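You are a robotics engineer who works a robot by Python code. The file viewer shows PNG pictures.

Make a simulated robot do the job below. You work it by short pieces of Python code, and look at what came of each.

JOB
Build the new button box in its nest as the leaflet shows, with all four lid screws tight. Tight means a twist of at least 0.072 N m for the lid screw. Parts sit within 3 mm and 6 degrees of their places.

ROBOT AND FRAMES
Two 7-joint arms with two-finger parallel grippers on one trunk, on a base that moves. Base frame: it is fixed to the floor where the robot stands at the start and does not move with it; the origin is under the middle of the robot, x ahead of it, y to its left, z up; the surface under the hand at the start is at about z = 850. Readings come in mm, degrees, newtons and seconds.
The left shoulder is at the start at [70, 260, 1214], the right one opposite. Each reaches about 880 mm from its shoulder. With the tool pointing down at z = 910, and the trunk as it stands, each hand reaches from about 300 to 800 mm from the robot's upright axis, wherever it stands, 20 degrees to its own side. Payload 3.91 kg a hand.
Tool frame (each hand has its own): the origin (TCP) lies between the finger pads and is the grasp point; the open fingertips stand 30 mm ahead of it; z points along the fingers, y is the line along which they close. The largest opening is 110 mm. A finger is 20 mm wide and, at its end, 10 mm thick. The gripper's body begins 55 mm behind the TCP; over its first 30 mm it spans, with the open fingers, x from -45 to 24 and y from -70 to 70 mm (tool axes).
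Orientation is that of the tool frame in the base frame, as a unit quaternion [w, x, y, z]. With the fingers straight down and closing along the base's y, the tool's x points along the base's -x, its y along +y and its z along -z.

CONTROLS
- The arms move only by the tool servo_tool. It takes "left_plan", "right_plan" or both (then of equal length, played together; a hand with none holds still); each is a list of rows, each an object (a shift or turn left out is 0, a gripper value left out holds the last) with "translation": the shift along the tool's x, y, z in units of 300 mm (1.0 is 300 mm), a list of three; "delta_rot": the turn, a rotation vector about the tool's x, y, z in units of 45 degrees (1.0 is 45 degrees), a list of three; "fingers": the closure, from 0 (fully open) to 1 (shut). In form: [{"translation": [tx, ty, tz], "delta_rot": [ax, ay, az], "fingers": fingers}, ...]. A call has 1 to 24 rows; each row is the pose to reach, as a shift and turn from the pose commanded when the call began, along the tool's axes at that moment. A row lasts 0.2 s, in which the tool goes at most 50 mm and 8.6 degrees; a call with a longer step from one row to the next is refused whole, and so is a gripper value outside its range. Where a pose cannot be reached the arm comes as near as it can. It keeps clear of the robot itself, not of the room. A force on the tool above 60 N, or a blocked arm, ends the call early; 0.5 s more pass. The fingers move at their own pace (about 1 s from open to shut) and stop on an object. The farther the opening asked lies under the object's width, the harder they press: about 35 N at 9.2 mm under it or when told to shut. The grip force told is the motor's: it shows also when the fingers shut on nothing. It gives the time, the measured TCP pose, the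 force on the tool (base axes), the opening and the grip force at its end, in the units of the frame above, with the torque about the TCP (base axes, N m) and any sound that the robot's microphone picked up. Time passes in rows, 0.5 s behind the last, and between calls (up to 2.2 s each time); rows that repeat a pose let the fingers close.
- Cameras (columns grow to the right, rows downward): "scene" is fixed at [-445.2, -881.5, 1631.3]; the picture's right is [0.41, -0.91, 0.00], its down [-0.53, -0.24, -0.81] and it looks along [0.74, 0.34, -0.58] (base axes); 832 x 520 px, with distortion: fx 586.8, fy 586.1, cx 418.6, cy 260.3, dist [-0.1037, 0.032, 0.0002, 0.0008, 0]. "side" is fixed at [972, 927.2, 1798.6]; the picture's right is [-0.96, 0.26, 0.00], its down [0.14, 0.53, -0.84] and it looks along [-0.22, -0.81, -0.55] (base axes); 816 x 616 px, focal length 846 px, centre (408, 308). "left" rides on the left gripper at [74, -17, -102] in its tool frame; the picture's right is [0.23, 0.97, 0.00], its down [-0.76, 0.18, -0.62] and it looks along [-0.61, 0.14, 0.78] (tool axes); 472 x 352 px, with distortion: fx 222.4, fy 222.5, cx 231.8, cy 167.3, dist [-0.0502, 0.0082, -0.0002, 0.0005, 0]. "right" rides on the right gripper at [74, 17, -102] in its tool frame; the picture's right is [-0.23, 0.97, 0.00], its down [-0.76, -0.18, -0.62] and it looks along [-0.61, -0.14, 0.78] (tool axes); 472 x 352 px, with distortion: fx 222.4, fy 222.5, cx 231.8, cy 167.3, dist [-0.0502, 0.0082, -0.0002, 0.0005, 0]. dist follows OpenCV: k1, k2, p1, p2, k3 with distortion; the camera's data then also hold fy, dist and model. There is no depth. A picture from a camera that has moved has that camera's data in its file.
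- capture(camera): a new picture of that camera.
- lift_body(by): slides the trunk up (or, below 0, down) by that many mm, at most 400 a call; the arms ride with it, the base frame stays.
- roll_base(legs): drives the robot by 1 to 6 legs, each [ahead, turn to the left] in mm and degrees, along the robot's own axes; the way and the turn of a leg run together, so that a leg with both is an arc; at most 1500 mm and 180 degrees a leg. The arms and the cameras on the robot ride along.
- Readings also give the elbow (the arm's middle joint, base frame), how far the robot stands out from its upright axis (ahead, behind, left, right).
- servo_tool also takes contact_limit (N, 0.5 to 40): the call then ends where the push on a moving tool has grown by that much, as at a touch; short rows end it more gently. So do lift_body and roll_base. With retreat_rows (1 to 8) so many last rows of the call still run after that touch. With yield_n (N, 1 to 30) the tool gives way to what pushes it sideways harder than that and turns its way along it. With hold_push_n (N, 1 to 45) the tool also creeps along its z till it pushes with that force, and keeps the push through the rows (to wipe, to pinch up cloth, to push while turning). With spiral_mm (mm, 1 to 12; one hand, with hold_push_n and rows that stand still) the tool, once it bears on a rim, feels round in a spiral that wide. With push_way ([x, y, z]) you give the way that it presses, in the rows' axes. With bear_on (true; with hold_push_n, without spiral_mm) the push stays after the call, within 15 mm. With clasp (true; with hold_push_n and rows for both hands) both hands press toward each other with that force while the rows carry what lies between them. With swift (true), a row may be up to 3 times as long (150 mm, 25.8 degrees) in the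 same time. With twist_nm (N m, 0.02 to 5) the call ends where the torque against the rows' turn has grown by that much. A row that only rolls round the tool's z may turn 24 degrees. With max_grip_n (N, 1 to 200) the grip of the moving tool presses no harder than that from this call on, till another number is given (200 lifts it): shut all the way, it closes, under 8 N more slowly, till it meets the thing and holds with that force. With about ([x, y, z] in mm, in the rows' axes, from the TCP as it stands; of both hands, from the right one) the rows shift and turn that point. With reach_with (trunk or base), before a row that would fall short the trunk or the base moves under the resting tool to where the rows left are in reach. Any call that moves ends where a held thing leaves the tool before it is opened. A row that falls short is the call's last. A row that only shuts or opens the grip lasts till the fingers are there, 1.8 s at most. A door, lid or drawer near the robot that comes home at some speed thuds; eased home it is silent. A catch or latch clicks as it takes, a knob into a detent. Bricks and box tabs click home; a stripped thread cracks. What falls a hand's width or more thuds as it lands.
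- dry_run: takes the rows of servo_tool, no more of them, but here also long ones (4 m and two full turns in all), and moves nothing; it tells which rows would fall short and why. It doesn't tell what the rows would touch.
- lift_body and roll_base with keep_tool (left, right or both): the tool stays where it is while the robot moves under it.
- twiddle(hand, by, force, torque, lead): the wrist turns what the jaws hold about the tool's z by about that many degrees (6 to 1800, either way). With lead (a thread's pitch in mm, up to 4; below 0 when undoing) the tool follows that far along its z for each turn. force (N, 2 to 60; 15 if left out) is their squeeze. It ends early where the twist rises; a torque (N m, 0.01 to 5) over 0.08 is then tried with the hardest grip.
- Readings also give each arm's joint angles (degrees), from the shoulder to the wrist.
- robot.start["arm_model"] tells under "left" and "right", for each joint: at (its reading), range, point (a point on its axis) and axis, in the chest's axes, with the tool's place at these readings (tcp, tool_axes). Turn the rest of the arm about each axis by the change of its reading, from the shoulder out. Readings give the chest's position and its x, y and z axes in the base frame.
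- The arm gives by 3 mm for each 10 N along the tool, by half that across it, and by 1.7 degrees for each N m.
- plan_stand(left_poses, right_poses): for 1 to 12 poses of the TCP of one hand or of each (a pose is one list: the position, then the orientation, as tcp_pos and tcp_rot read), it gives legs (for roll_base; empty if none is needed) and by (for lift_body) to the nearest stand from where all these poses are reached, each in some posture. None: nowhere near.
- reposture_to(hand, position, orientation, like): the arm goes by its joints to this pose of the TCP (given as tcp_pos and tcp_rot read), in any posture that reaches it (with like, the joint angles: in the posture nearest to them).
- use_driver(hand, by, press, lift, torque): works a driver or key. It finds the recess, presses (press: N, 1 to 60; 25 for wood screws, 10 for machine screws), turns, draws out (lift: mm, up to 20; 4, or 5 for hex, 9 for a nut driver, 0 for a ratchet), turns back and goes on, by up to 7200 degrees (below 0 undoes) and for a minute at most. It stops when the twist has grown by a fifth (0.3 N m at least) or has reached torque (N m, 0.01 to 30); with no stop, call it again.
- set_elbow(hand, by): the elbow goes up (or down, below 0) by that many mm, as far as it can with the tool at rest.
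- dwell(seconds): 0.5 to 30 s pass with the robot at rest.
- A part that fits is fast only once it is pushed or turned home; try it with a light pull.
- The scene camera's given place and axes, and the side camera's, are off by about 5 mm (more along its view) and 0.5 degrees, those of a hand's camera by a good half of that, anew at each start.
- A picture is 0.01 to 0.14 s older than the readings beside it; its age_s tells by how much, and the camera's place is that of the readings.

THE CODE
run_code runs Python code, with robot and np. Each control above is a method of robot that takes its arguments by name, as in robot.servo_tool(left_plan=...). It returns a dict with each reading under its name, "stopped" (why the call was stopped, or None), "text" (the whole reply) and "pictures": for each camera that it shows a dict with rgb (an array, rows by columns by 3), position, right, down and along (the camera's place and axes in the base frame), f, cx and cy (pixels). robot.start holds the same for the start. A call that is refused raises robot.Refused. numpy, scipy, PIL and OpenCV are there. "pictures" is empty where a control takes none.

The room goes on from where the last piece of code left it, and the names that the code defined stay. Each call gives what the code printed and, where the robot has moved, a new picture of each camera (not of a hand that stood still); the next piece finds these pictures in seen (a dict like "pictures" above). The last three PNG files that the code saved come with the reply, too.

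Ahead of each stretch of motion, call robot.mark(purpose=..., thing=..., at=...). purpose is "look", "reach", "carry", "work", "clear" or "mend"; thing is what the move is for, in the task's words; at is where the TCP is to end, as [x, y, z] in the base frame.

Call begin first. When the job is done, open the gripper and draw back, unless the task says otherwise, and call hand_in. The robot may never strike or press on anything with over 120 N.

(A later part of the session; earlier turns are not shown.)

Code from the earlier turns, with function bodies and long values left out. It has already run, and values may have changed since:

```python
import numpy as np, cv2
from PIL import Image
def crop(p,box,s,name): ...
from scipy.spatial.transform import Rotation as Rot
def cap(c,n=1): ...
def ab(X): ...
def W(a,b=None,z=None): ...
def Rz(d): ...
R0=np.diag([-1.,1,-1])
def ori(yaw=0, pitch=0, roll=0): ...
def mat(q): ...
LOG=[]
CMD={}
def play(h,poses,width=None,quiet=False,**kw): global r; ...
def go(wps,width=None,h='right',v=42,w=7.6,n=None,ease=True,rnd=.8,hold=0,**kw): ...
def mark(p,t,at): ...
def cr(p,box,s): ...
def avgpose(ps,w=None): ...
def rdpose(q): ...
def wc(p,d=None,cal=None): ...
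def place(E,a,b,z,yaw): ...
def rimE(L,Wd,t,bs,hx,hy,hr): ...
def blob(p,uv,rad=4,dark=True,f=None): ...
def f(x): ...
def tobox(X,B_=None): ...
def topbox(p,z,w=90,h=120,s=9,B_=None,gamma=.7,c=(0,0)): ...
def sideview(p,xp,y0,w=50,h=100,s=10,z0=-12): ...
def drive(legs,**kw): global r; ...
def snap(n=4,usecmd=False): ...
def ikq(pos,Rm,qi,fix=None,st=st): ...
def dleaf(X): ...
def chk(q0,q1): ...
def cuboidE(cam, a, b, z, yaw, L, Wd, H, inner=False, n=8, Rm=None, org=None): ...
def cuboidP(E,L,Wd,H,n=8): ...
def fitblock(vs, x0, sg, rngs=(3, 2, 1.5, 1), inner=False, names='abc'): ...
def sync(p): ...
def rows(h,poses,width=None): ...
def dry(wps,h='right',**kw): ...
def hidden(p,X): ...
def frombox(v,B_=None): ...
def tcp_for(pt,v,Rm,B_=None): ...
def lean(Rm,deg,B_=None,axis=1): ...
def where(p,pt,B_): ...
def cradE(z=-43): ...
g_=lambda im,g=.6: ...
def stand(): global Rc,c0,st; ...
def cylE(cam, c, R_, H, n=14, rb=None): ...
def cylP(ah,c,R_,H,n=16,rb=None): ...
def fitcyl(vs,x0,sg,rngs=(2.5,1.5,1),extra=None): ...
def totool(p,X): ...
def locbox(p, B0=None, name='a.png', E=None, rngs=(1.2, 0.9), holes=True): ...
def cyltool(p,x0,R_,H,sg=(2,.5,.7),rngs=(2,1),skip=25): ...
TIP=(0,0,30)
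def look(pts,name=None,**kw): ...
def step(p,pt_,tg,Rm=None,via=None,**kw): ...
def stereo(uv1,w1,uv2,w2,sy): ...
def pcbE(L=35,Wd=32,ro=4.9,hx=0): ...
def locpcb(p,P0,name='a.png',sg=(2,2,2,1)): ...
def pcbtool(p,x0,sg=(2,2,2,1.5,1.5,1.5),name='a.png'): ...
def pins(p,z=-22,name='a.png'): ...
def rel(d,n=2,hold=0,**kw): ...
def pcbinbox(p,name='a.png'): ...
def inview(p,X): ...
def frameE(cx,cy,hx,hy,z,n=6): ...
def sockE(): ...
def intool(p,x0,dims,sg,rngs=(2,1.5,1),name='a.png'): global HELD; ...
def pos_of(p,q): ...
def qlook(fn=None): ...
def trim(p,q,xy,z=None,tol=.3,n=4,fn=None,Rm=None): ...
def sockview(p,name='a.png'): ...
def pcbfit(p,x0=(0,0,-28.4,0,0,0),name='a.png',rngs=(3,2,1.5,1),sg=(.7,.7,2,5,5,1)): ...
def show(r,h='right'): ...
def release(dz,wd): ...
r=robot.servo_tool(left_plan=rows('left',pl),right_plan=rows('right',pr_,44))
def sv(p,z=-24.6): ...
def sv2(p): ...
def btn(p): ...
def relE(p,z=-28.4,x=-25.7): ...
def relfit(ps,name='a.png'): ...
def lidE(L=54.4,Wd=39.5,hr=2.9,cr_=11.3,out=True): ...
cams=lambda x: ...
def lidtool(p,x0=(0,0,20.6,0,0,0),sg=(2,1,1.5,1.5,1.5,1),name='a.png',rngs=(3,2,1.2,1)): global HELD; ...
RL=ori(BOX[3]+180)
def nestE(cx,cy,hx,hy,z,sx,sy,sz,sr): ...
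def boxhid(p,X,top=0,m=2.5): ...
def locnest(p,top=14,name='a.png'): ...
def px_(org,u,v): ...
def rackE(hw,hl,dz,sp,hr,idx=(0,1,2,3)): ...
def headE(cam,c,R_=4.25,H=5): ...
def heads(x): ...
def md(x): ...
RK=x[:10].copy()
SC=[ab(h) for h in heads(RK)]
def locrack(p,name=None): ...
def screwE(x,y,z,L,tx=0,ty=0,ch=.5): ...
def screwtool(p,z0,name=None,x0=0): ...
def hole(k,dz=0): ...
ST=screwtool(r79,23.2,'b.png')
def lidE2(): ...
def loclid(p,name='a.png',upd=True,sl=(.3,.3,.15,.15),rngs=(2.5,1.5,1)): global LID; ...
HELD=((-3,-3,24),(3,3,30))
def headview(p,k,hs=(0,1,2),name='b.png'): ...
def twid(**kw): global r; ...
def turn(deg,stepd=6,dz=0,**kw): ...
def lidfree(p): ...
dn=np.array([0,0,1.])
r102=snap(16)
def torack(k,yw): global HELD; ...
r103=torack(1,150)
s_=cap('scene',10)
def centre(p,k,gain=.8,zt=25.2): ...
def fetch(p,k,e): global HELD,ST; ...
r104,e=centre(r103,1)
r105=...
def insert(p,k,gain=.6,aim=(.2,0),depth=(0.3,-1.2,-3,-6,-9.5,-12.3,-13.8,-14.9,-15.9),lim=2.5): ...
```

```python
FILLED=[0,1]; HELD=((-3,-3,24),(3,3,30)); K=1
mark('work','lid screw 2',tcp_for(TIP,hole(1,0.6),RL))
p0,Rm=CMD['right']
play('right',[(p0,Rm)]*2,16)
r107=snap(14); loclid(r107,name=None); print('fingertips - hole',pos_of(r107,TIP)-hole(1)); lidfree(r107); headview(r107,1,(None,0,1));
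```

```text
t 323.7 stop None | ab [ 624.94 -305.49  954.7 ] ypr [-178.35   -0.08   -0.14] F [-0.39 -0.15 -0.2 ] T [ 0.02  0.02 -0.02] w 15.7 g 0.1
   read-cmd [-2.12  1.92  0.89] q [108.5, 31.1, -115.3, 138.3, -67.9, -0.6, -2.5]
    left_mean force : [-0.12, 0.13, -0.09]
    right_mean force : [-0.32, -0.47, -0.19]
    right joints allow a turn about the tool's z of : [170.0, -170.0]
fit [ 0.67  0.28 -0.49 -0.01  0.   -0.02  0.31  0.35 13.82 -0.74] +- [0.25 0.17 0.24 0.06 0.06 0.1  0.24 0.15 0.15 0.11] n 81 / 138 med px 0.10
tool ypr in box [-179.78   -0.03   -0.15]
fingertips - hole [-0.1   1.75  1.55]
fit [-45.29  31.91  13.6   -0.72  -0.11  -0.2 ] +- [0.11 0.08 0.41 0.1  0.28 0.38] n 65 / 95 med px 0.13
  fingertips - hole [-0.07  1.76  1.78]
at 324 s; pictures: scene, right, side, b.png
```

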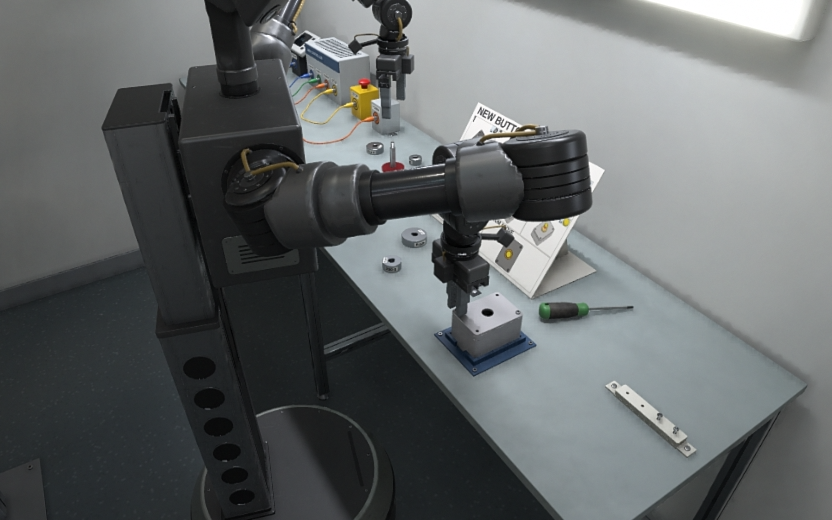

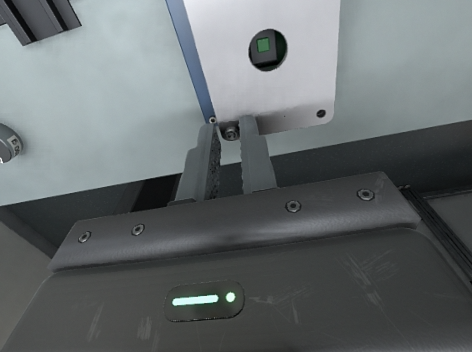

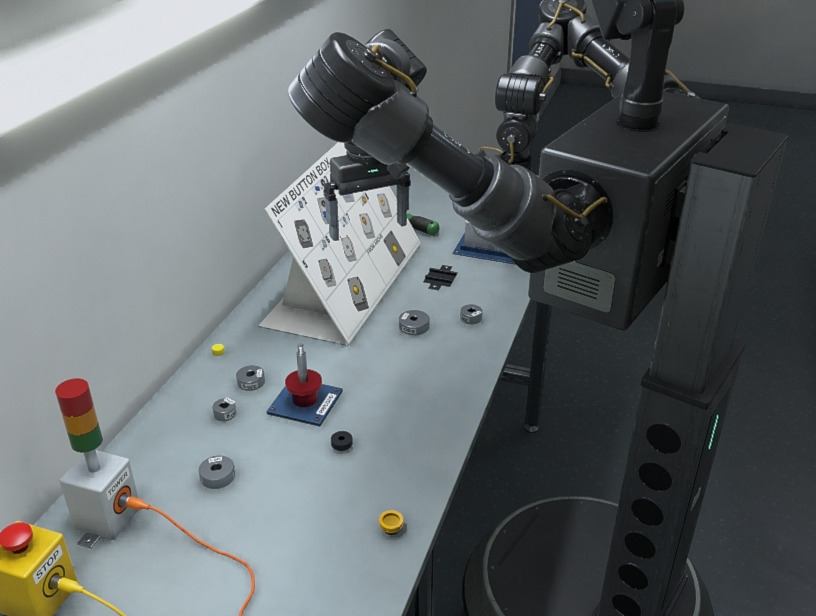

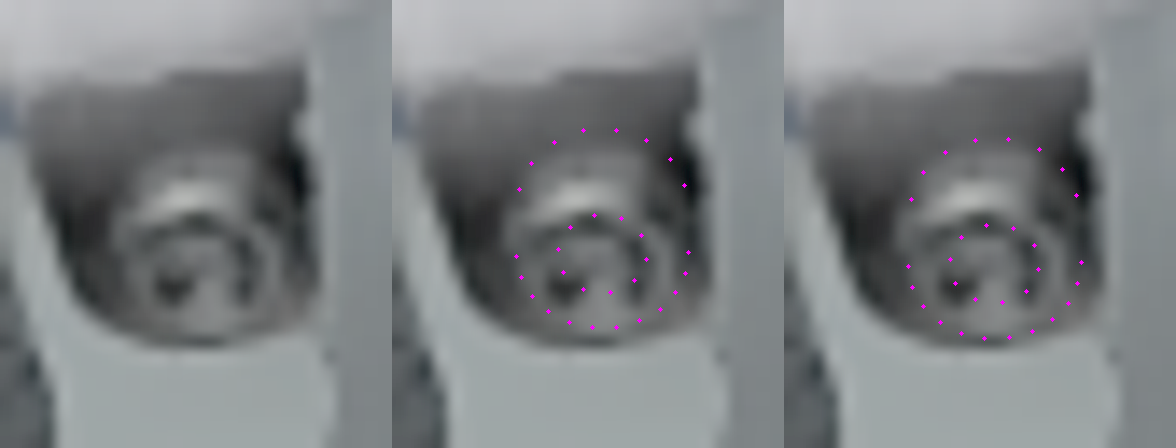

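```python
p0,Rm=CMD['right']; p1=p0+W(0.1,-1.3,0)
play('right',[(p1,Rm)]*2,[None,0],max_grip_n=32,quiet=True)
twid(by=1800,force=25,torque=0.1,lead=0.25)
r108=snap(14); loclid(r108,name=None,sl=(.6,.6,.15,.3)); print('fingertips - hole',pos_of(r108,TIP)-hole(1)); headview(r108,1,(None,-2,-1));
```

```text
t 389.0 stop None | ab [ 630.02 -301.94  953.8 ] ypr [30.42  0.37 -0.67] F [0.05 0.28 0.7 ] T [-0.03  0.03  0.01] w 35.4 g 0.2
   q [102.1, 32.1, -105.5, 138.3, -76.9, -0.7, 150.0]
    left_mean force : [-0.01, 0.01, 0.33]
    right_mean force : [0.11, -0.51, -0.02]
    fingers rolled : 1371.0
    strokes : 11
fit [ 1.52 -0.76  0.19 -0.01 -0.02 -0.06  0.16  0.39 13.86 -0.08] +- [0.13 0.14 0.22 0.06 0.06 0.07 0.15 0.15 0.14 0.14] n 119 / 121 med px 0.12
tool ypr in box [29.05  0.46 -0.75]
fingertips - hole [7.02 4.62 1.66]
at 389 s; pictures: scene, right, side, b.png
```

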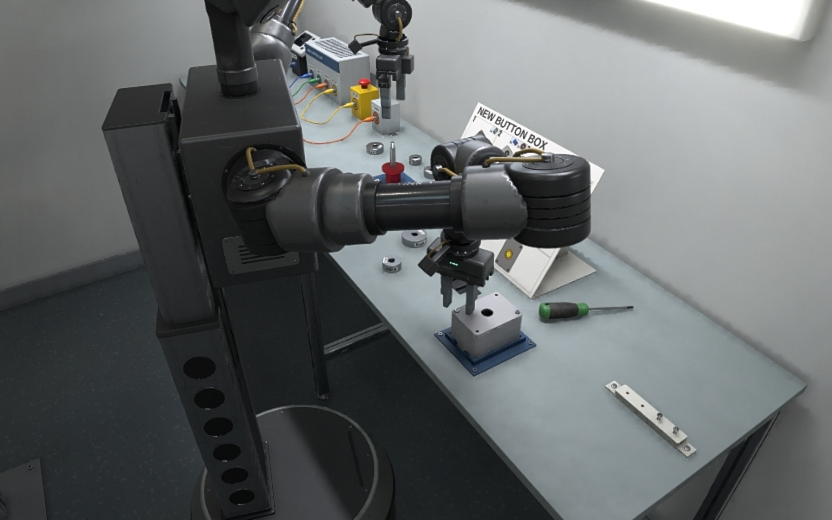

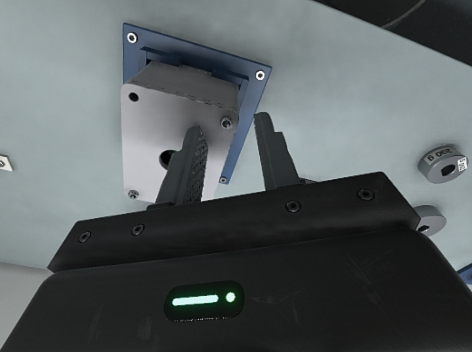

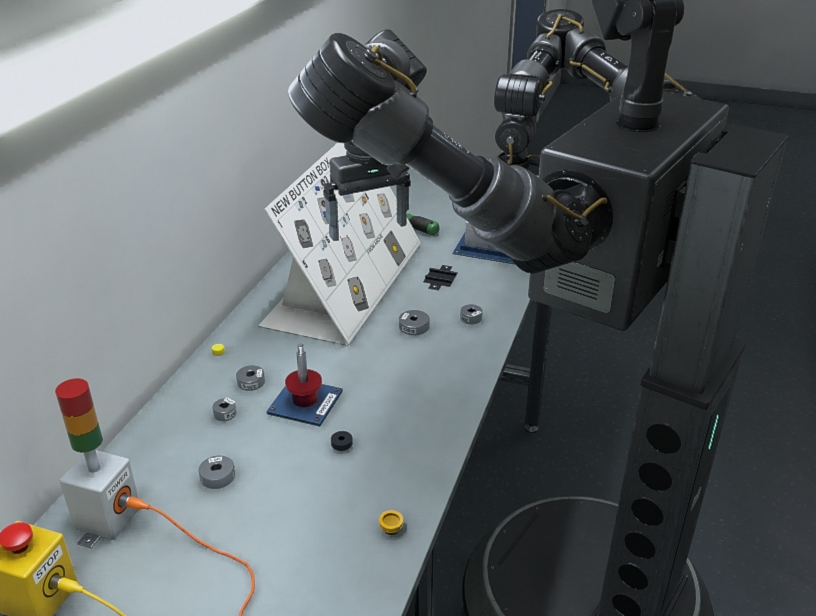

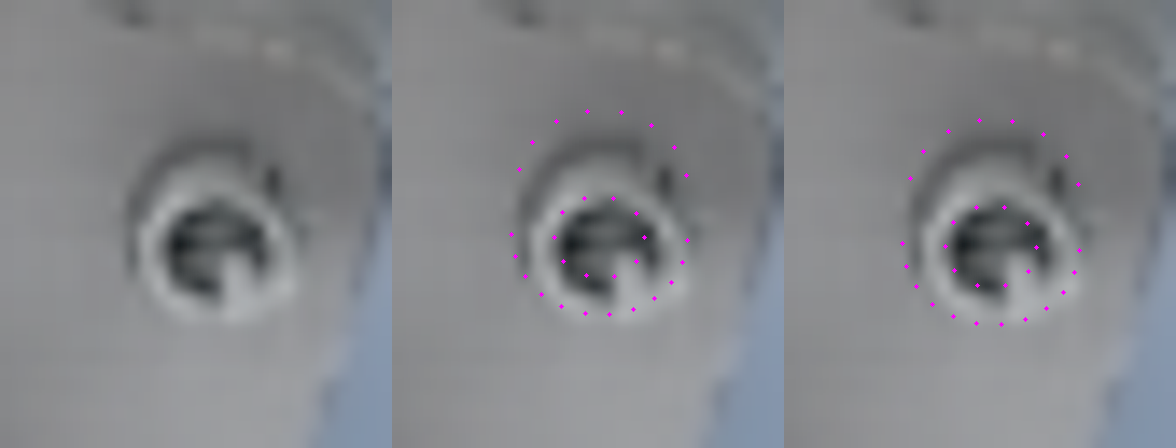

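```python
print(r['text']); print(LOG[-2]['text'])
crop(r108,(100,10,300,220),5,'a.png')
s_=cap('scene',10); crop(s_,(430,275,540,380),9,'c.png')
```

```text
t: 389.0
left_tcp_pos: [719.2, -294.5, 1158.8]
left_tcp_rot: [0.001, 0.64, 0.769, 0.002]
left_contact_force: [0.5, 0.0, -0.8]
left_mean force: [-0.01, 0.01, 0.33]
left_torque: [0.01, -0.01, -0.02]
left_gripper_width: 109.8
left_finger_force: 0.1
left_joint angles: [146.0, 41.4, -119.2, 132.7, -70.6, 36.4, 146.9]
left_elbow: [793.0, -57.9, 1454.9]
right_tcp_pos: [342.9, -608.7, 953.8]
right_tcp_rot: [0.003, 0.04, 0.999, -0.006]
right_contact_force: [0.2, 0.2, 0.7]
right_mean force: [0.11, -0.51, -0.02]
right_torque: [-0.01, 0.04, 0.01]
right_gripper_width: 35.4
right_finger_force: 0.2
right_joint angles: [102.1, 32.1, -105.5, 138.3, -76.9, -0.7, 150.0]
right_elbow: [185.7, -773.6, 1274.4]
trunk travel left (down, up): [-723.0, 217.0]
robot x, y, heading: [258.8, -184.1, -49.6]
stands out: [467.0, 284.0, 568.0, 507.0]
chest position: [258.8, -185.0, 1213.5]
chest axes: [[0.6488, -0.7609, -0.0003], [0.7609, 0.6488, -0.0001], [0.0002, -0.0001, 1.0]]
fingers rolled: 1371.0
strokes: 11
t: 324.6
left_tcp_pos: [719.5, -293.1, 1157.9]
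left_tcp_rot: [0.001, 0.64, 0.769, 0.002]
left_contact_force: [0.5, -1.0, 0.1]
left_torque: [0.03, 0.02, -0.01]
left_gripper_width: 109.8
left_finger_force: 0.1
left_joint angles: [145.9, 41.4, -119.2, 132.7, -70.5, 36.3, 147.0]
left_elbow: [793.0, -57.9, 1454.9]
right_tcp_pos: [335.3, -609.8, 953.9]
right_tcp_rot: [-0.001, 0.958, -0.287, 0.001]
right_contact_force: [-0.4, 0.3, -0.1]
right_torque: [-0.01, 0.0, 0.0]
right_gripper_width: 7.9
right_finger_force: 35.3
right_joint angles: [108.5, 31.5, -115.4, 138.2, -68.0, -0.6, -3.0]
right_elbow: [187.2, -763.4, 1308.3]
right joints allow a turn about the tool's z of: [170.0, -170.0]
trunk travel left (down, up): [-723.0, 217.0]
robot x, y, heading: [258.8, -184.1, -49.6]
stands out: [475.0, 284.0, 568.0, 509.0]
chest position: [258.6, -184.9, 1213.9]
chest axes: [[0.6488, -0.7609, -0.0001], [0.7609, 0.6488, 0.0], [0.0001, -0.0001, 1.0]]
at 389 s; pictures: a.png, c.png
```

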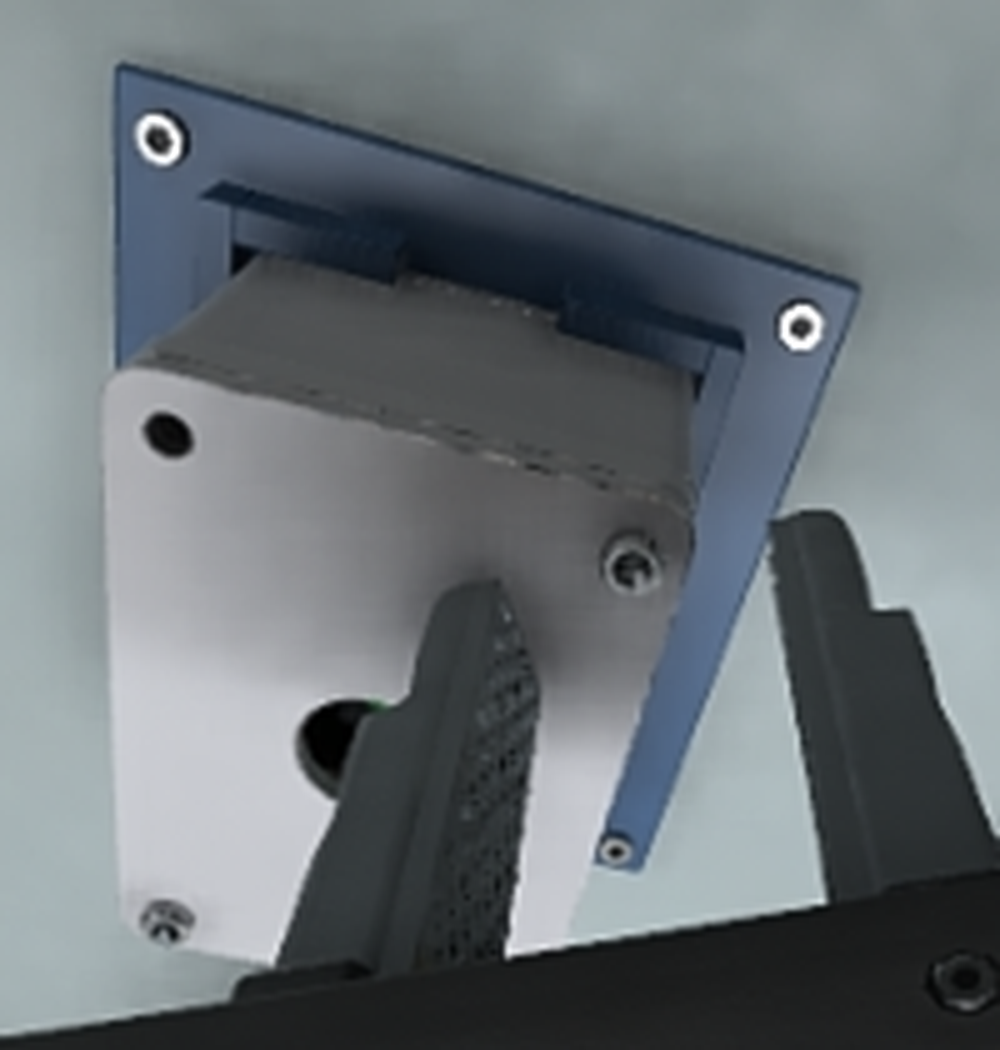

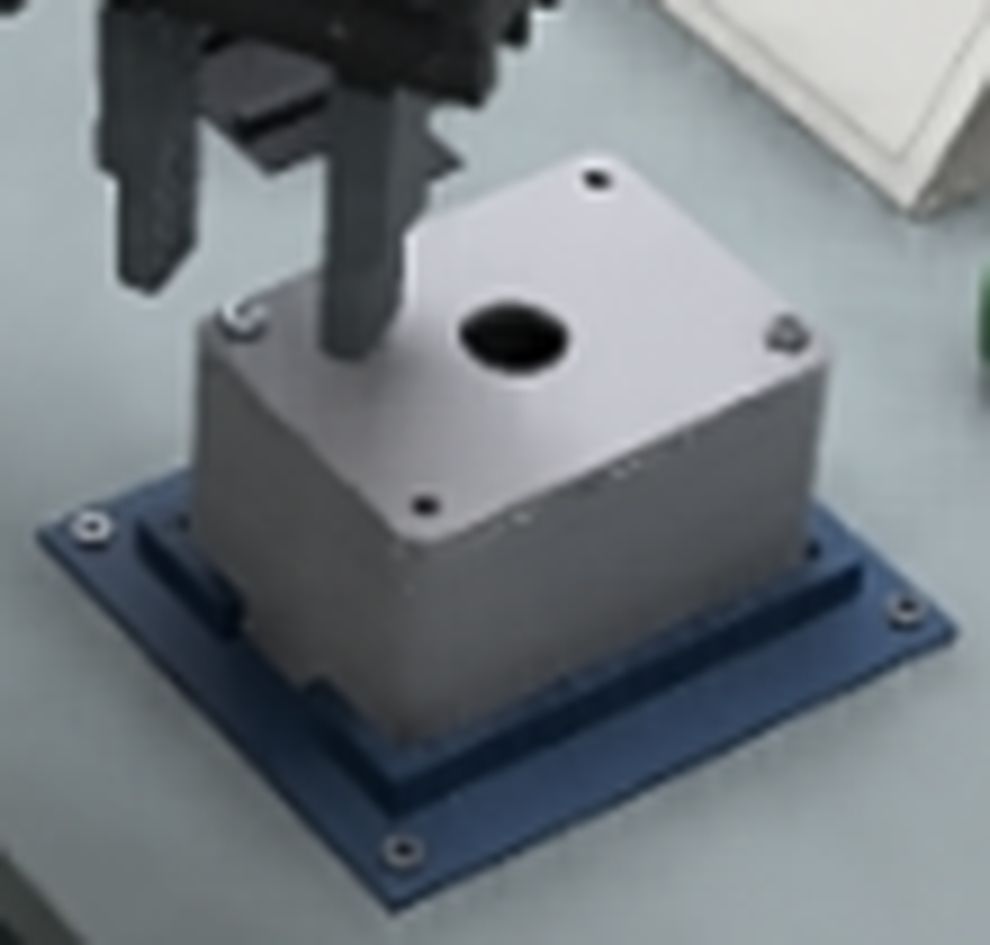

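```python
mark('mend','lid screw 2',tcp_for(TIP,hole(1,0.6),RL))
sync(r108); p0,Rm=CMD['right']; p1=W(tcp_for(TIP,hole(1,0.7)+[0.2,0.5,0],RL))
ps=[((p0+p1)/2,ori(38.4)),(p1,ori(46.4))]+[(p1,ori(y)) for y in np.linspace(46.4,181.3,7)[1:]]
play('right',ps,[None,None]+[16]*6)
r109=snap(14); loclid(r109,name=None); print('fingertips - hole',pos_of(r109,TIP)-hole(1)); headview(r109,1,(None,-2,-1));
```

```text
t 390.9 stop None | ab [ 624.8  -306.33  951.3 ] ypr [-178.35   -0.08   -0.14] F [-1.08 -0.02 -0.3 ] T [ 0.    0.01 -0.01] w 15.4 g 0.1
   read-cmd [-0.67  0.42 -1.88] q [107.1, 31.9, -113.3, 138.4, -69.9, -0.6, -2.7]
    right joints allow a turn about the tool's z of : [170.0, -170.0]
fit [ 0.87  0.43 -0.3   0.01  0.01 -0.1   0.03  0.49 13.89  0.08] +- [0.27 0.17 0.24 0.06 0.06 0.1  0.26 0.15 0.15 0.11] n 78 / 135 med px 0.15
tool ypr in box [-179.78   -0.05   -0.11]
fingertips - hole [-0.01  0.7  -0.43]
at 391 s; pictures: scene, right, side, b.png
```

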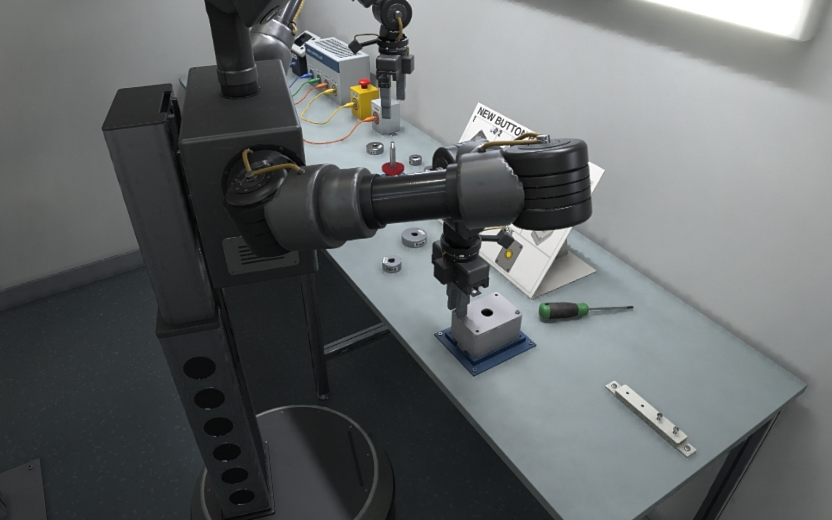

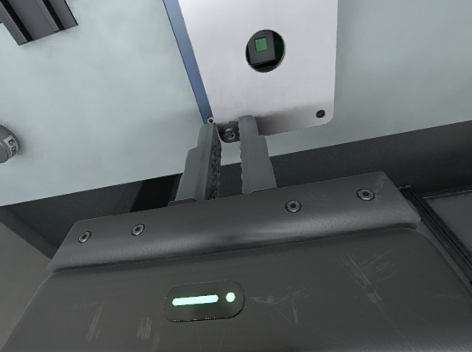

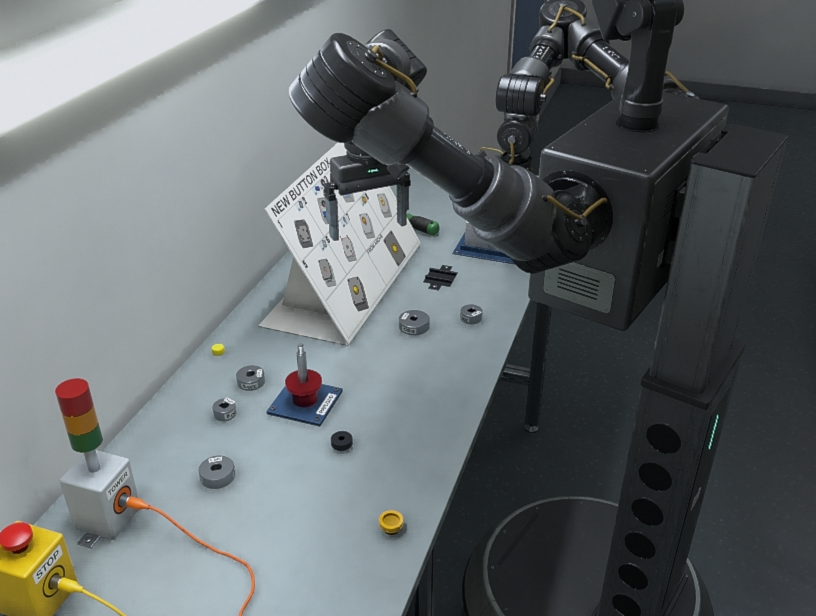

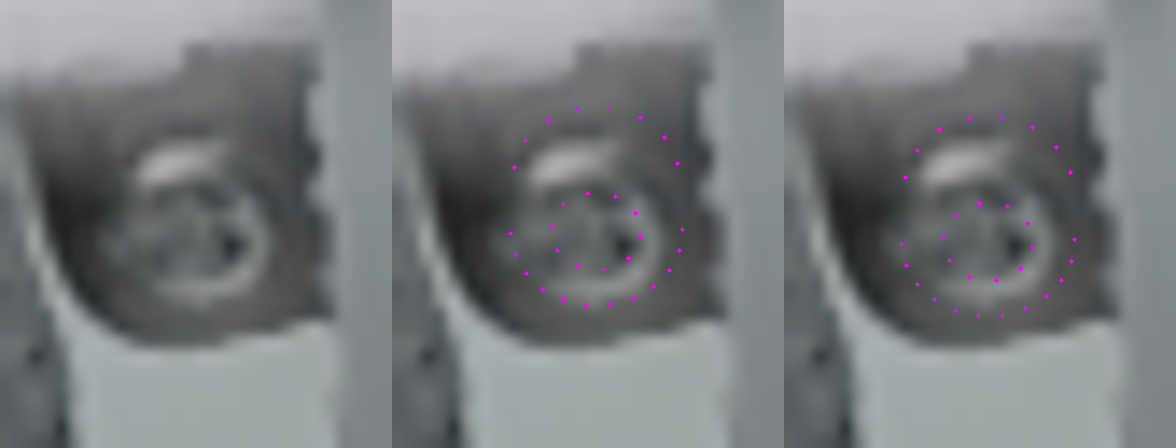

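```python
mark('work','lid screw 2',tcp_for(TIP,hole(1,0.6),RL))
p0,Rm=CMD['right']; p1=p0+dn*1.1
play('right',[(p1,Rm)]*3,[None,0,0],max_grip_n=200)
r110=snap(10); loclid(r110,name=None); e=pos_of(r110,TIP)-hole(1); print('fingertips - hole',e)
if -0.1<e[2]<1.2:
    turn(120,8,twist_nm=0.08)
    r111=snap(10); loclid(r111,name=None); print('fingertips - hole',pos_of(r111,TIP)-hole(1))
```

```text
t 392.0 stop None | ab [ 623.49 -307.25  953.6 ] ypr [-178.46   -0.08   -0.14] F [ 0.48 -0.16 -0.1 ] T [ 0.02  0.03 -0.03] w 7.4 g 35.1
   read-cmd [-1.98 -0.49 -0.68] q [107.4, 32.1, -113.2, 138.6, -69.9, -0.3, -2.6]
    left_mean force : [0.3, -0.32, -0.02]
    right_mean force : [-0.45, -0.03, -0.18]
    right joints allow a turn about the tool's z of : [170.0, -170.0]
fit [ 0.97  0.68 -0.44 -0.02  0.01 -0.08 -0.15  0.04 13.9   0.28] +- [0.27 0.17 0.24 0.06 0.06 0.1  0.26 0.15 0.15 0.11] n 81 / 137 med px 0.11
tool ypr in box [-179.93   -0.03   -0.11]
fingertips - hole [-0.3   0.71  1.51]
at 392 s; pictures: scene, right, side
```

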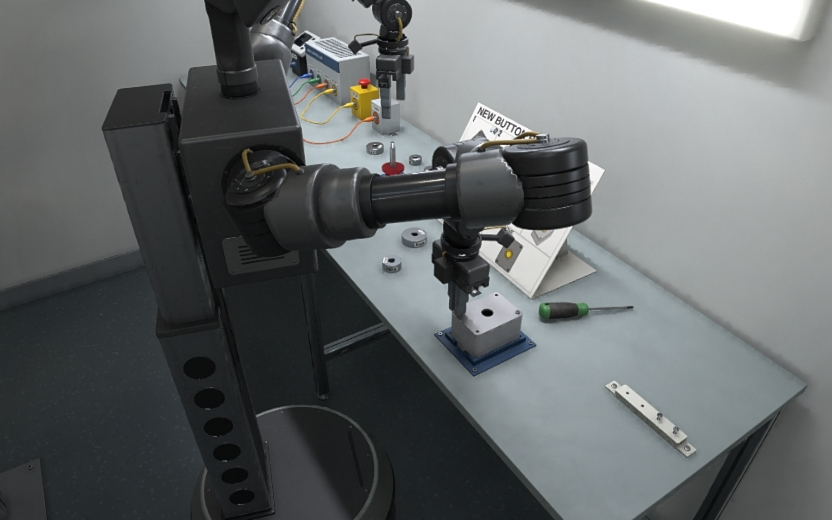

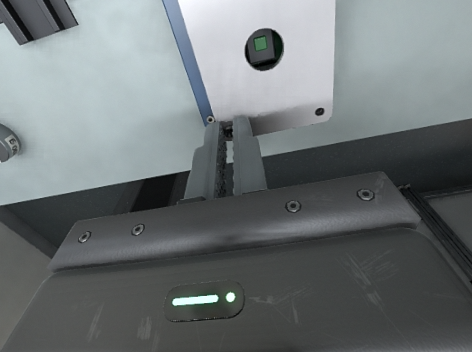

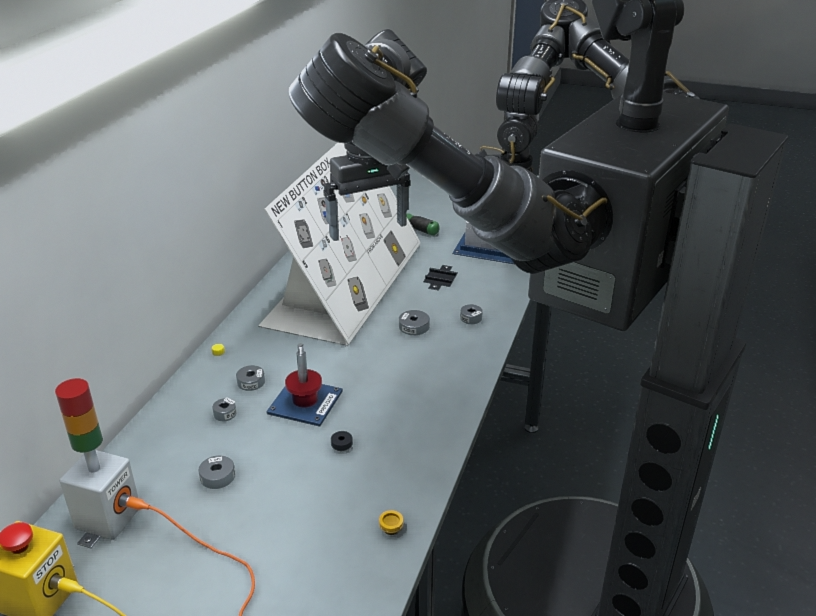

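```python
turn(96,8,twist_nm=0.08)
r111=snap(10); loclid(r111,name=None); print('fingertips - hole',pos_of(r111,TIP)-hole(1))
```

```text
t 395.1 stop stopped in row 12 (right hand): the torque grew by the amount asked; the commanded pose is now the measured one | ab [ 624.29 -305.95  953.5 ] ypr [91.56 -0.11 -0.2 ] F [-0.02 -0.14  0.9 ] T [ 0.01 -0.01 -0.01] w 7.5 g 34.9
   read-cmd [0. 0. 0.] q [109.2, 31.1, -116.3, 138.8, -67.3, -1.1, 87.7]
    right joints allow a turn about the tool's z of : [80.0, -260.0]
    stopped in row 12 (right hand) : the torque grew by the amount asked; the commanded pose is now the measured one
fit [ 0.94 -0.12 -0.33  0.02  0.04 -0.05 -0.36  0.17 13.91  0.22] +- [0.13 0.16 0.17 0.06 0.06 0.06 0.12 0.13 0.13 0.09] n 140 / 170 med px 0.10
tool ypr in box [90.23 -0.11 -0.26]
fingertips - hole [0.66 1.26 1.45]
at 395 s; pictures: scene, right, side
```

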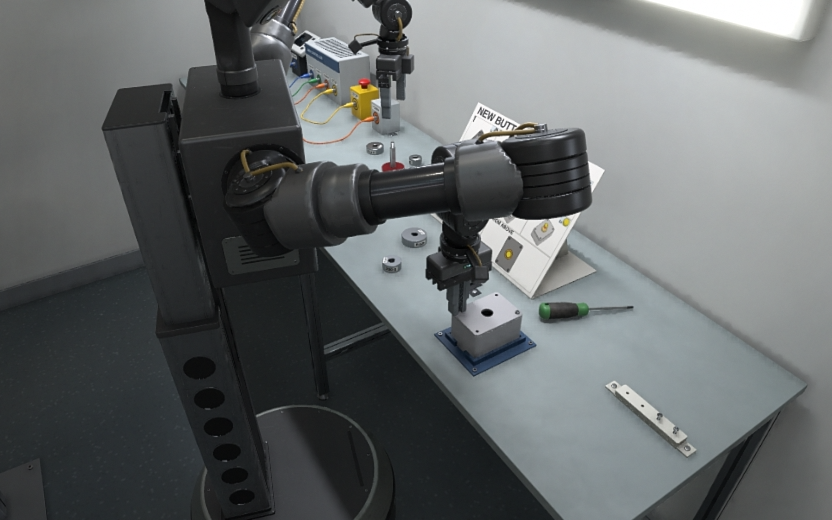

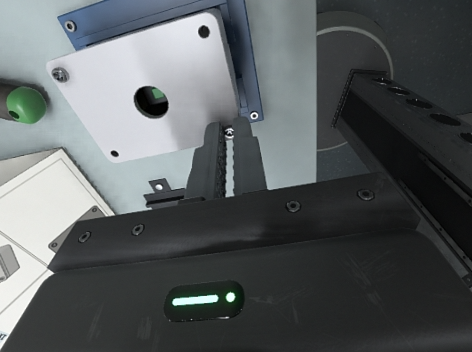

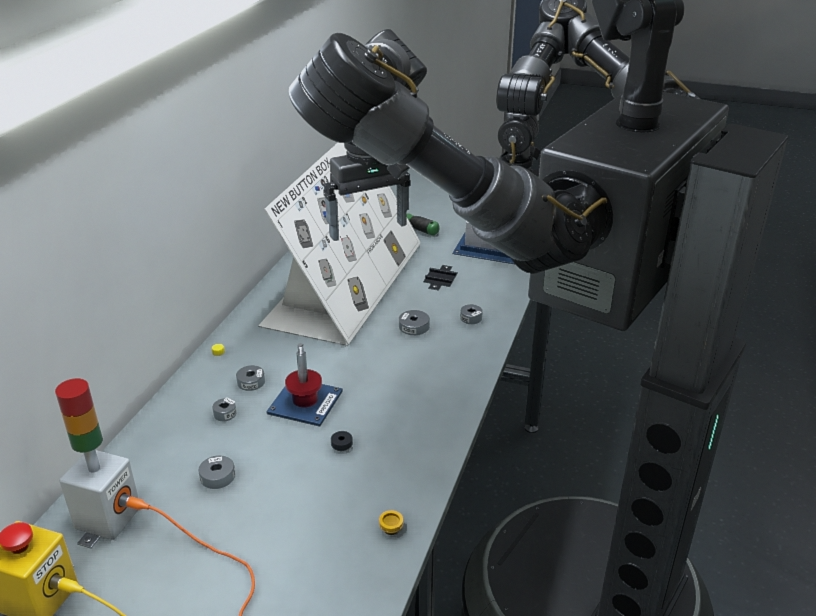

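```python
def snug(nmax=7,need=2,lim=0.10):
    Ts=[]
    for i in range(nmax):
        turn(8,8,quiet=True); Ts.append(r['right_torque'][2]); print(r['t'],r['right_torque'],r['right_contact_force'],r['right_gripper_width'],r.get('heard'))
        if sum(t>=lim for t in Ts)>=need or r.get('heard') or r['right_gripper_width']<6: break
    return Ts
snug(need=3)
r112=snap(10); loclid(r112,name=None); print('fingertips - hole',pos_of(r112,TIP)-hole(1))
```

```text
395.7 [-0.01, 0.01, 0.03] [1.0, -2.9, 0.3] 7.5 None
396.3 [0.0, 0.0, 0.02] [0.6, -0.1, 0.6] 7.3 None
396.8 [0.04, -0.03, -0.01] [3.4, 0.7, -0.1] 7.3 None
397.5 [-0.03, 0.0, -0.02] [0.5, -1.1, 0.8] 7.4 None
398.1 [-0.05, -0.01, 0.03] [1.1, -1.1, 0.6] 7.3 None
398.7 [-0.1, -0.04, 0.12] [0.4, -2.4, 0.5] 7.3 None
399.4 [0.01, -0.04, 0.05] [0.3, -1.0, 1.0] 7.5 None
fit [ 1.48 -0.65 -0.3  -0.02  0.    0.05 -0.49 -0.28 13.92  0.16] +- [0.14 0.14 0.23 0.06 0.06 0.08 0.15 0.14 0.14 0.11] n 114 / 115 med px 0.10
tool ypr in box [34.67 -0.01 -0.31]
fingertips - hole [1.76 1.33 1.14]
at 399 s; pictures: scene, right, side
```

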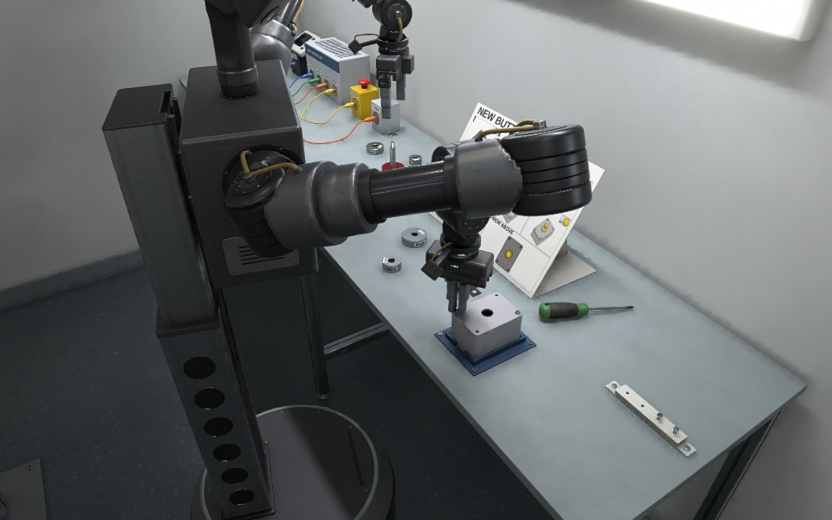

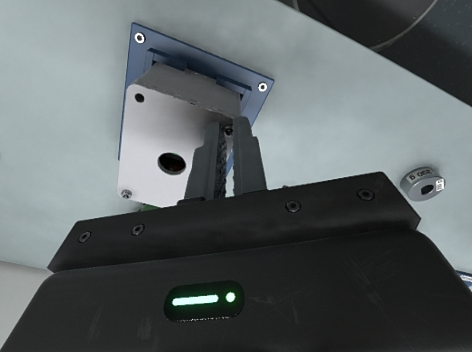

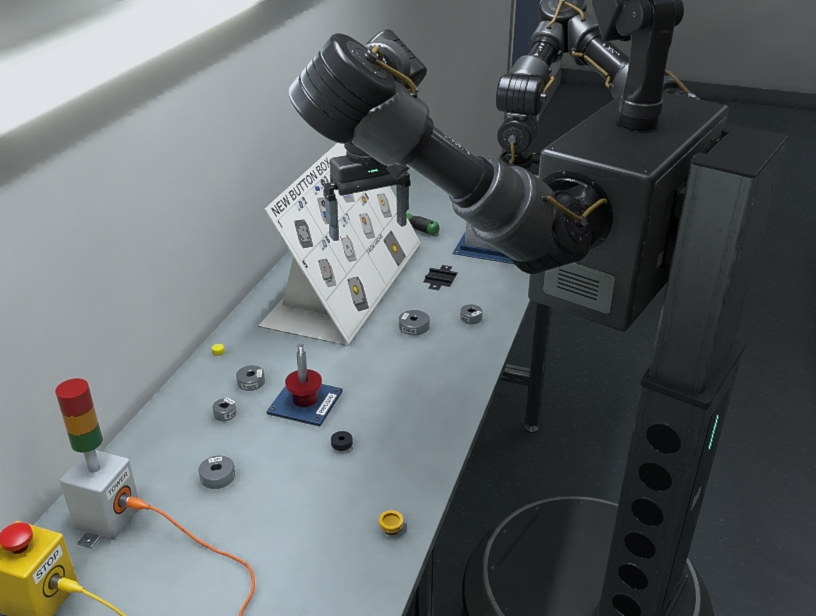

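```python
sync(r112); p0,Rm=CMD['right']; p1=W(tcp_for(TIP,hole(1,1.0)+[0.7,0.8,0],RL))
ps=[(p0,Rm),(p1,ori(44))]+[(p1,ori(y)) for y in np.linspace(44,181.3,7)[1:]]
play('right',ps,16,quiet=True)
r113=snap(8); loclid(r113,name=None); e=pos_of(r113,TIP)-hole(1); print('fingertips - hole',e, r['right_contact_force'])
if -0.2<e[2]<1.3 and np.abs(e[:2]-[.3,.6]).max()<1.3:
    play('right',[CMD['right']]*2,0)
    turn(40,8,twist_nm=0.09)
    r114=snap(8); loclid(r114,name=None); print('fingertips - hole',pos_of(r114,TIP)-hole(1))
```

```text
fit [ 1.04 -0.08 -0.95 -0.   -0.    0.01 -0.5  -0.4  13.95  0.16] +- [0.26 0.17 0.24 0.06 0.06 0.1  0.25 0.15 0.15 0.11] n 79 / 137 med px 0.12
tool ypr in box [-179.98   -0.33   -0.06]
fingertips - hole [-2.42  0.98  0.93] [0.8, 0.4, -0.2]
at 402 s; pictures: scene, right, side
```

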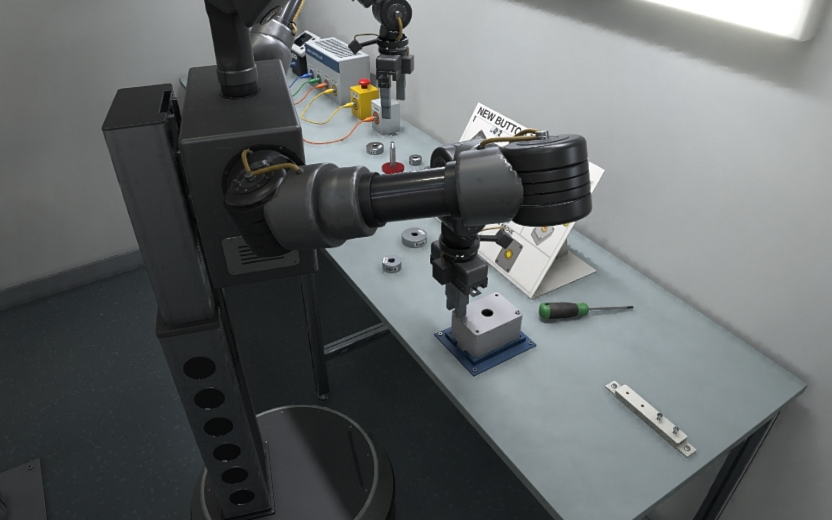

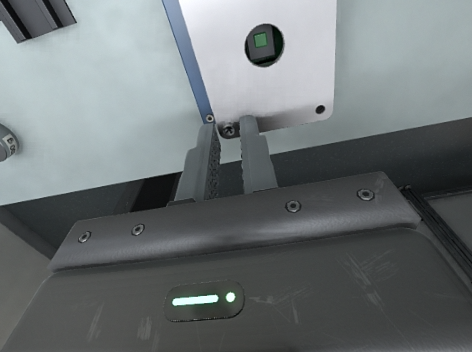

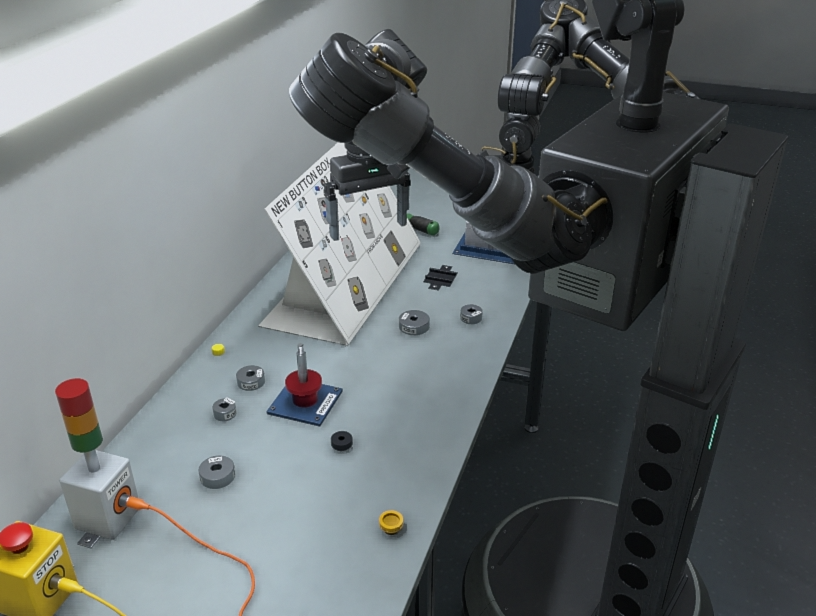

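```python
p0,Rm=CMD['right']; p1=p0+W(1.5,-0.1,0)
play('right',[(p1,Rm)]*3,[None,0,0],quiet=True); print(r['t'],r['right_gripper_width'])
r114=snap(8); loclid(r114,name=None); print('fingertips - hole',pos_of(r114,TIP)-hole(1))
turn(40,8,twist_nm=0.09)
r115=snap(8); loclid(r115,name=None); print('fingertips - hole',pos_of(r115,TIP)-hole(1))
```

```text
402.9 7.5
fit [ 0.53  0.64 -0.83 -0.    0.01  0.01 -0.51 -0.42 13.97  0.16] +- [0.29 0.17 0.24 0.06 0.06 0.1  0.28 0.15 0.15 0.11] n 81 / 134 med px 0.10
tool ypr in box [179.62  -0.16  -0.21]
fingertips - hole [-0.72  0.8   1.43]
t 405.1 stop None | ab [ 623.82 -308.6   954.1 ] ypr [141.1    0.05  -0.25] F [0.16 1.34 0.9 ] T [ 0.06 -0.    0.01] w 7.5 g 34.8
   read-cmd [-2.88 -1.18  0.56] q [107.8, 32.1, -114.0, 138.6, -69.1, -0.6, 37.7]
    right joints allow a turn about the tool's z of : [130.0, -210.0]
fit [ 0.06  1.31  0.06 -0.02 -0.    0.12 -0.5  -0.68 13.98  0.1 ] +- [0.23 0.18 0.2  0.06 0.06 0.1  0.19 0.19 0.15 0.1 ] n 93 / 142 med px 0.19
tool ypr in box [139.82  -0.    -0.25]
fingertips - hole [-0.42  1.73  1.33]
at 405 s; pictures: scene, right, side
```

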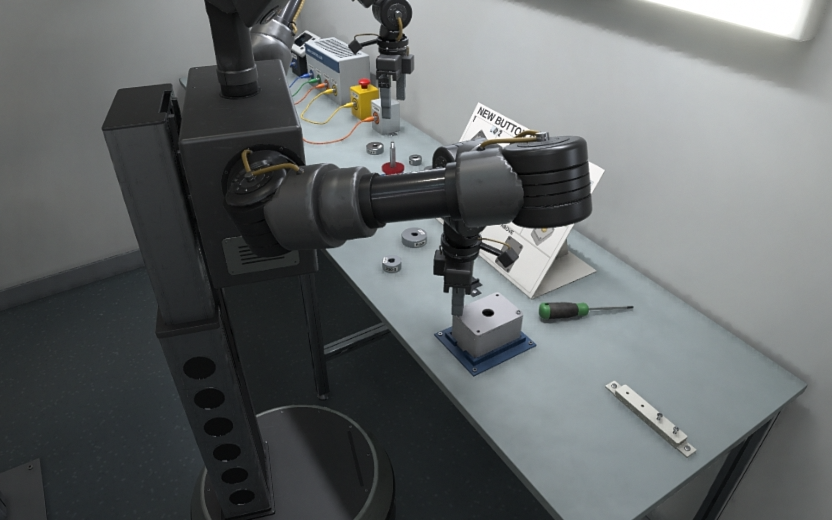

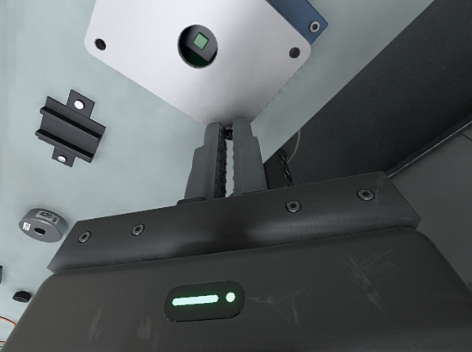

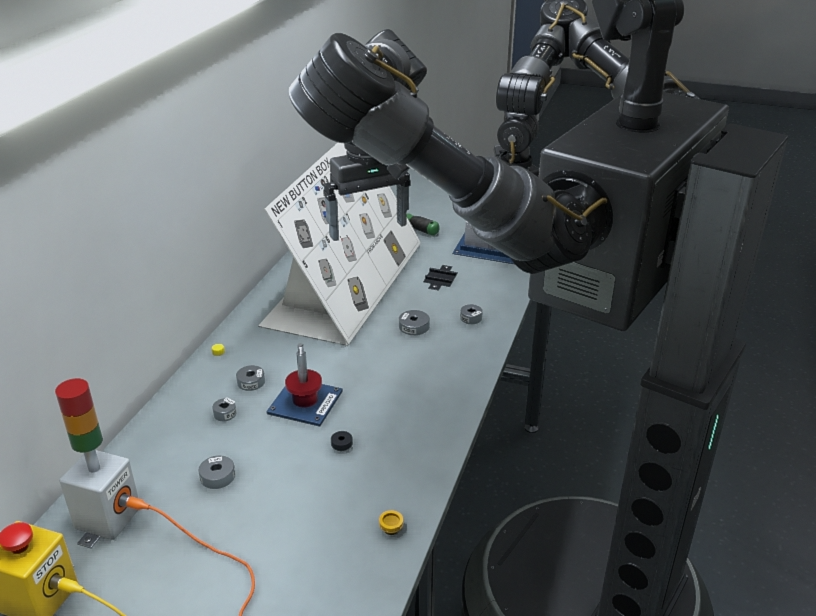

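```python
def yawnow(): return (Rot.from_matrix(Rz(35)@mat(r['right_tcp_rot'])@R0).as_euler('ZYX',degrees=True)[0])%360
def test(tq,deg=16,sd=4):
    y0=yawnow(); t0=r['t']; turn(deg,sd,twist_nm=tq,quiet=True)
    print('ask',tq,'->',(r['stopped'] or 'no stop')[:60],'| turned %.1f in %.1f s'%((y0-yawnow()+180)%360-180,r['t']-t0),r['right_torque'],r['right_contact_force'],r['right_gripper_width'],r.get('heard'))
    return bool(r['stopped'])
for tq in (0.05,0.07,0.08):
    if not test(tq): break
r116=snap(8); loclid(r116,name=None); print('fingertips - hole',pos_of(r116,TIP)-hole(1))
```

```text
ask 0.05 -> stopped in row 3 (right hand): the torque grew by the amount | turned 4.5 in 0.9 s [-0.02, 0.0, 0.01] [-0.3, -0.1, 1.3] 7.5 None
ask 0.07 -> stopped in row 2 (right hand): the torque grew by the amount | turned 1.8 in 0.7 s [0.02, -0.01, -0.08] [-1.3, 0.6, 0.6] 7.1 None
ask 0.08 -> stopped in row 2 (right hand): the torque grew by the amount | turned 2.3 in 0.9 s [0.02, 0.0, 0.0] [-0.2, 0.6, 0.8] 7.1 None
fit [ 0.23  0.49 -0.51  0.01 -0.02  0.09 -0.35 -0.53 13.99  0.01] +- [0.24 0.18 0.2  0.06 0.06 0.1  0.22 0.19 0.15 0.1 ] n 94 / 142 med px 0.18
tool ypr in box [131.35   0.08  -0.18]
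fingertips - hole [0.26 1.39 1.22]
at 408 s; pictures: scene, right, side
```

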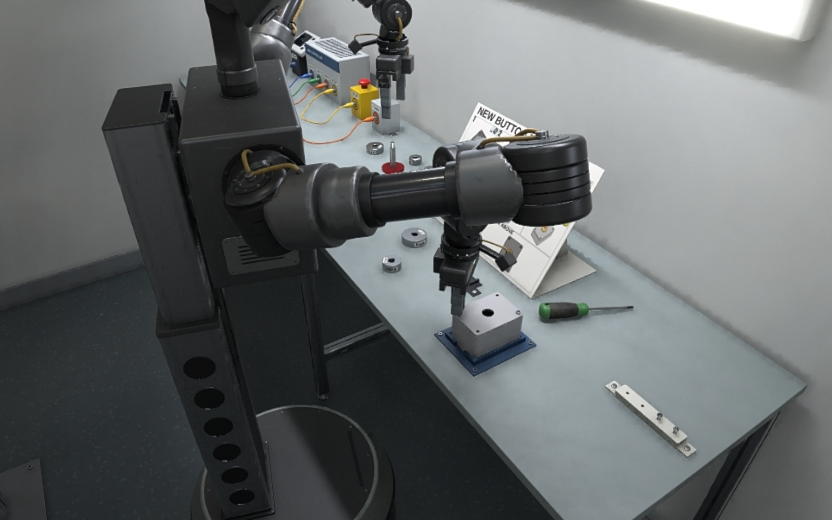

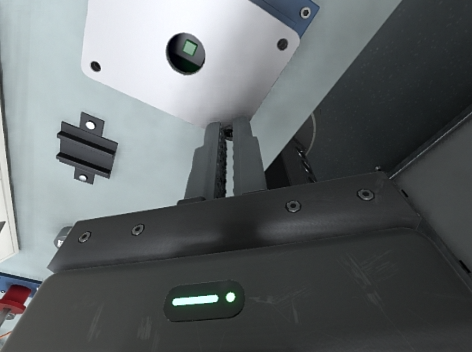

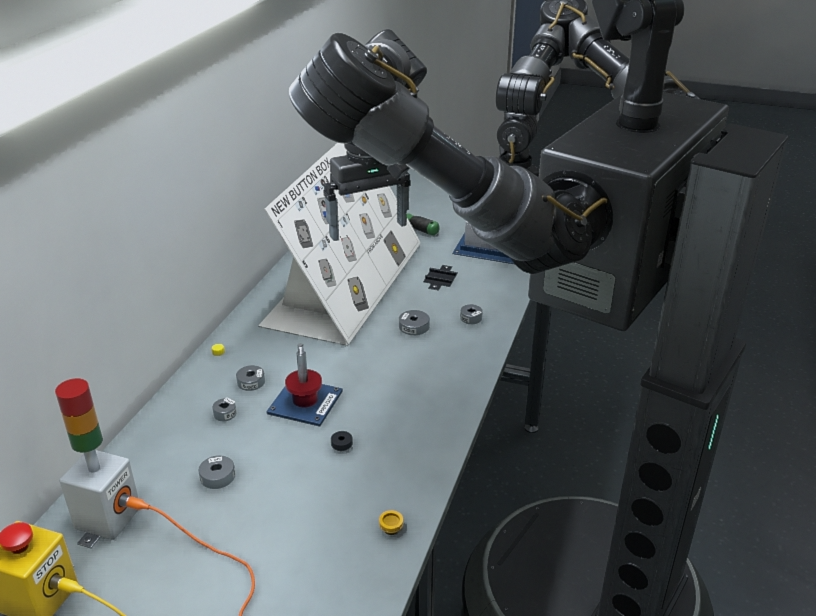

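```python
test(0.12,44,22)
r117=snap(8); loclid(r117,name=None); print('fingertips - hole',pos_of(r117,TIP)-hole(1)); print(r['right_joint angles'])
```

```text
ask 0.12 -> no stop | turned 43.8 in 0.8 s [-0.02, 0.01, 0.03] [-0.6, 0.4, 0.5] 7.1 None
fit [ 1.81 -0.44 -0.4   0.03  0.01  0.06  0.21 -0.35 14.01 -0.41] +- [0.13 0.16 0.17 0.06 0.06 0.07 0.13 0.13 0.13 0.09] n 141 / 170 med px 0.19
tool ypr in box [87.51  0.15 -0.23]
fingertips - hole [0.76 0.26 1.02]
[109.0, 31.4, -115.9, 138.5, -67.5, -0.9, 89.9]
at 408 s; pictures: scene, right, side
```

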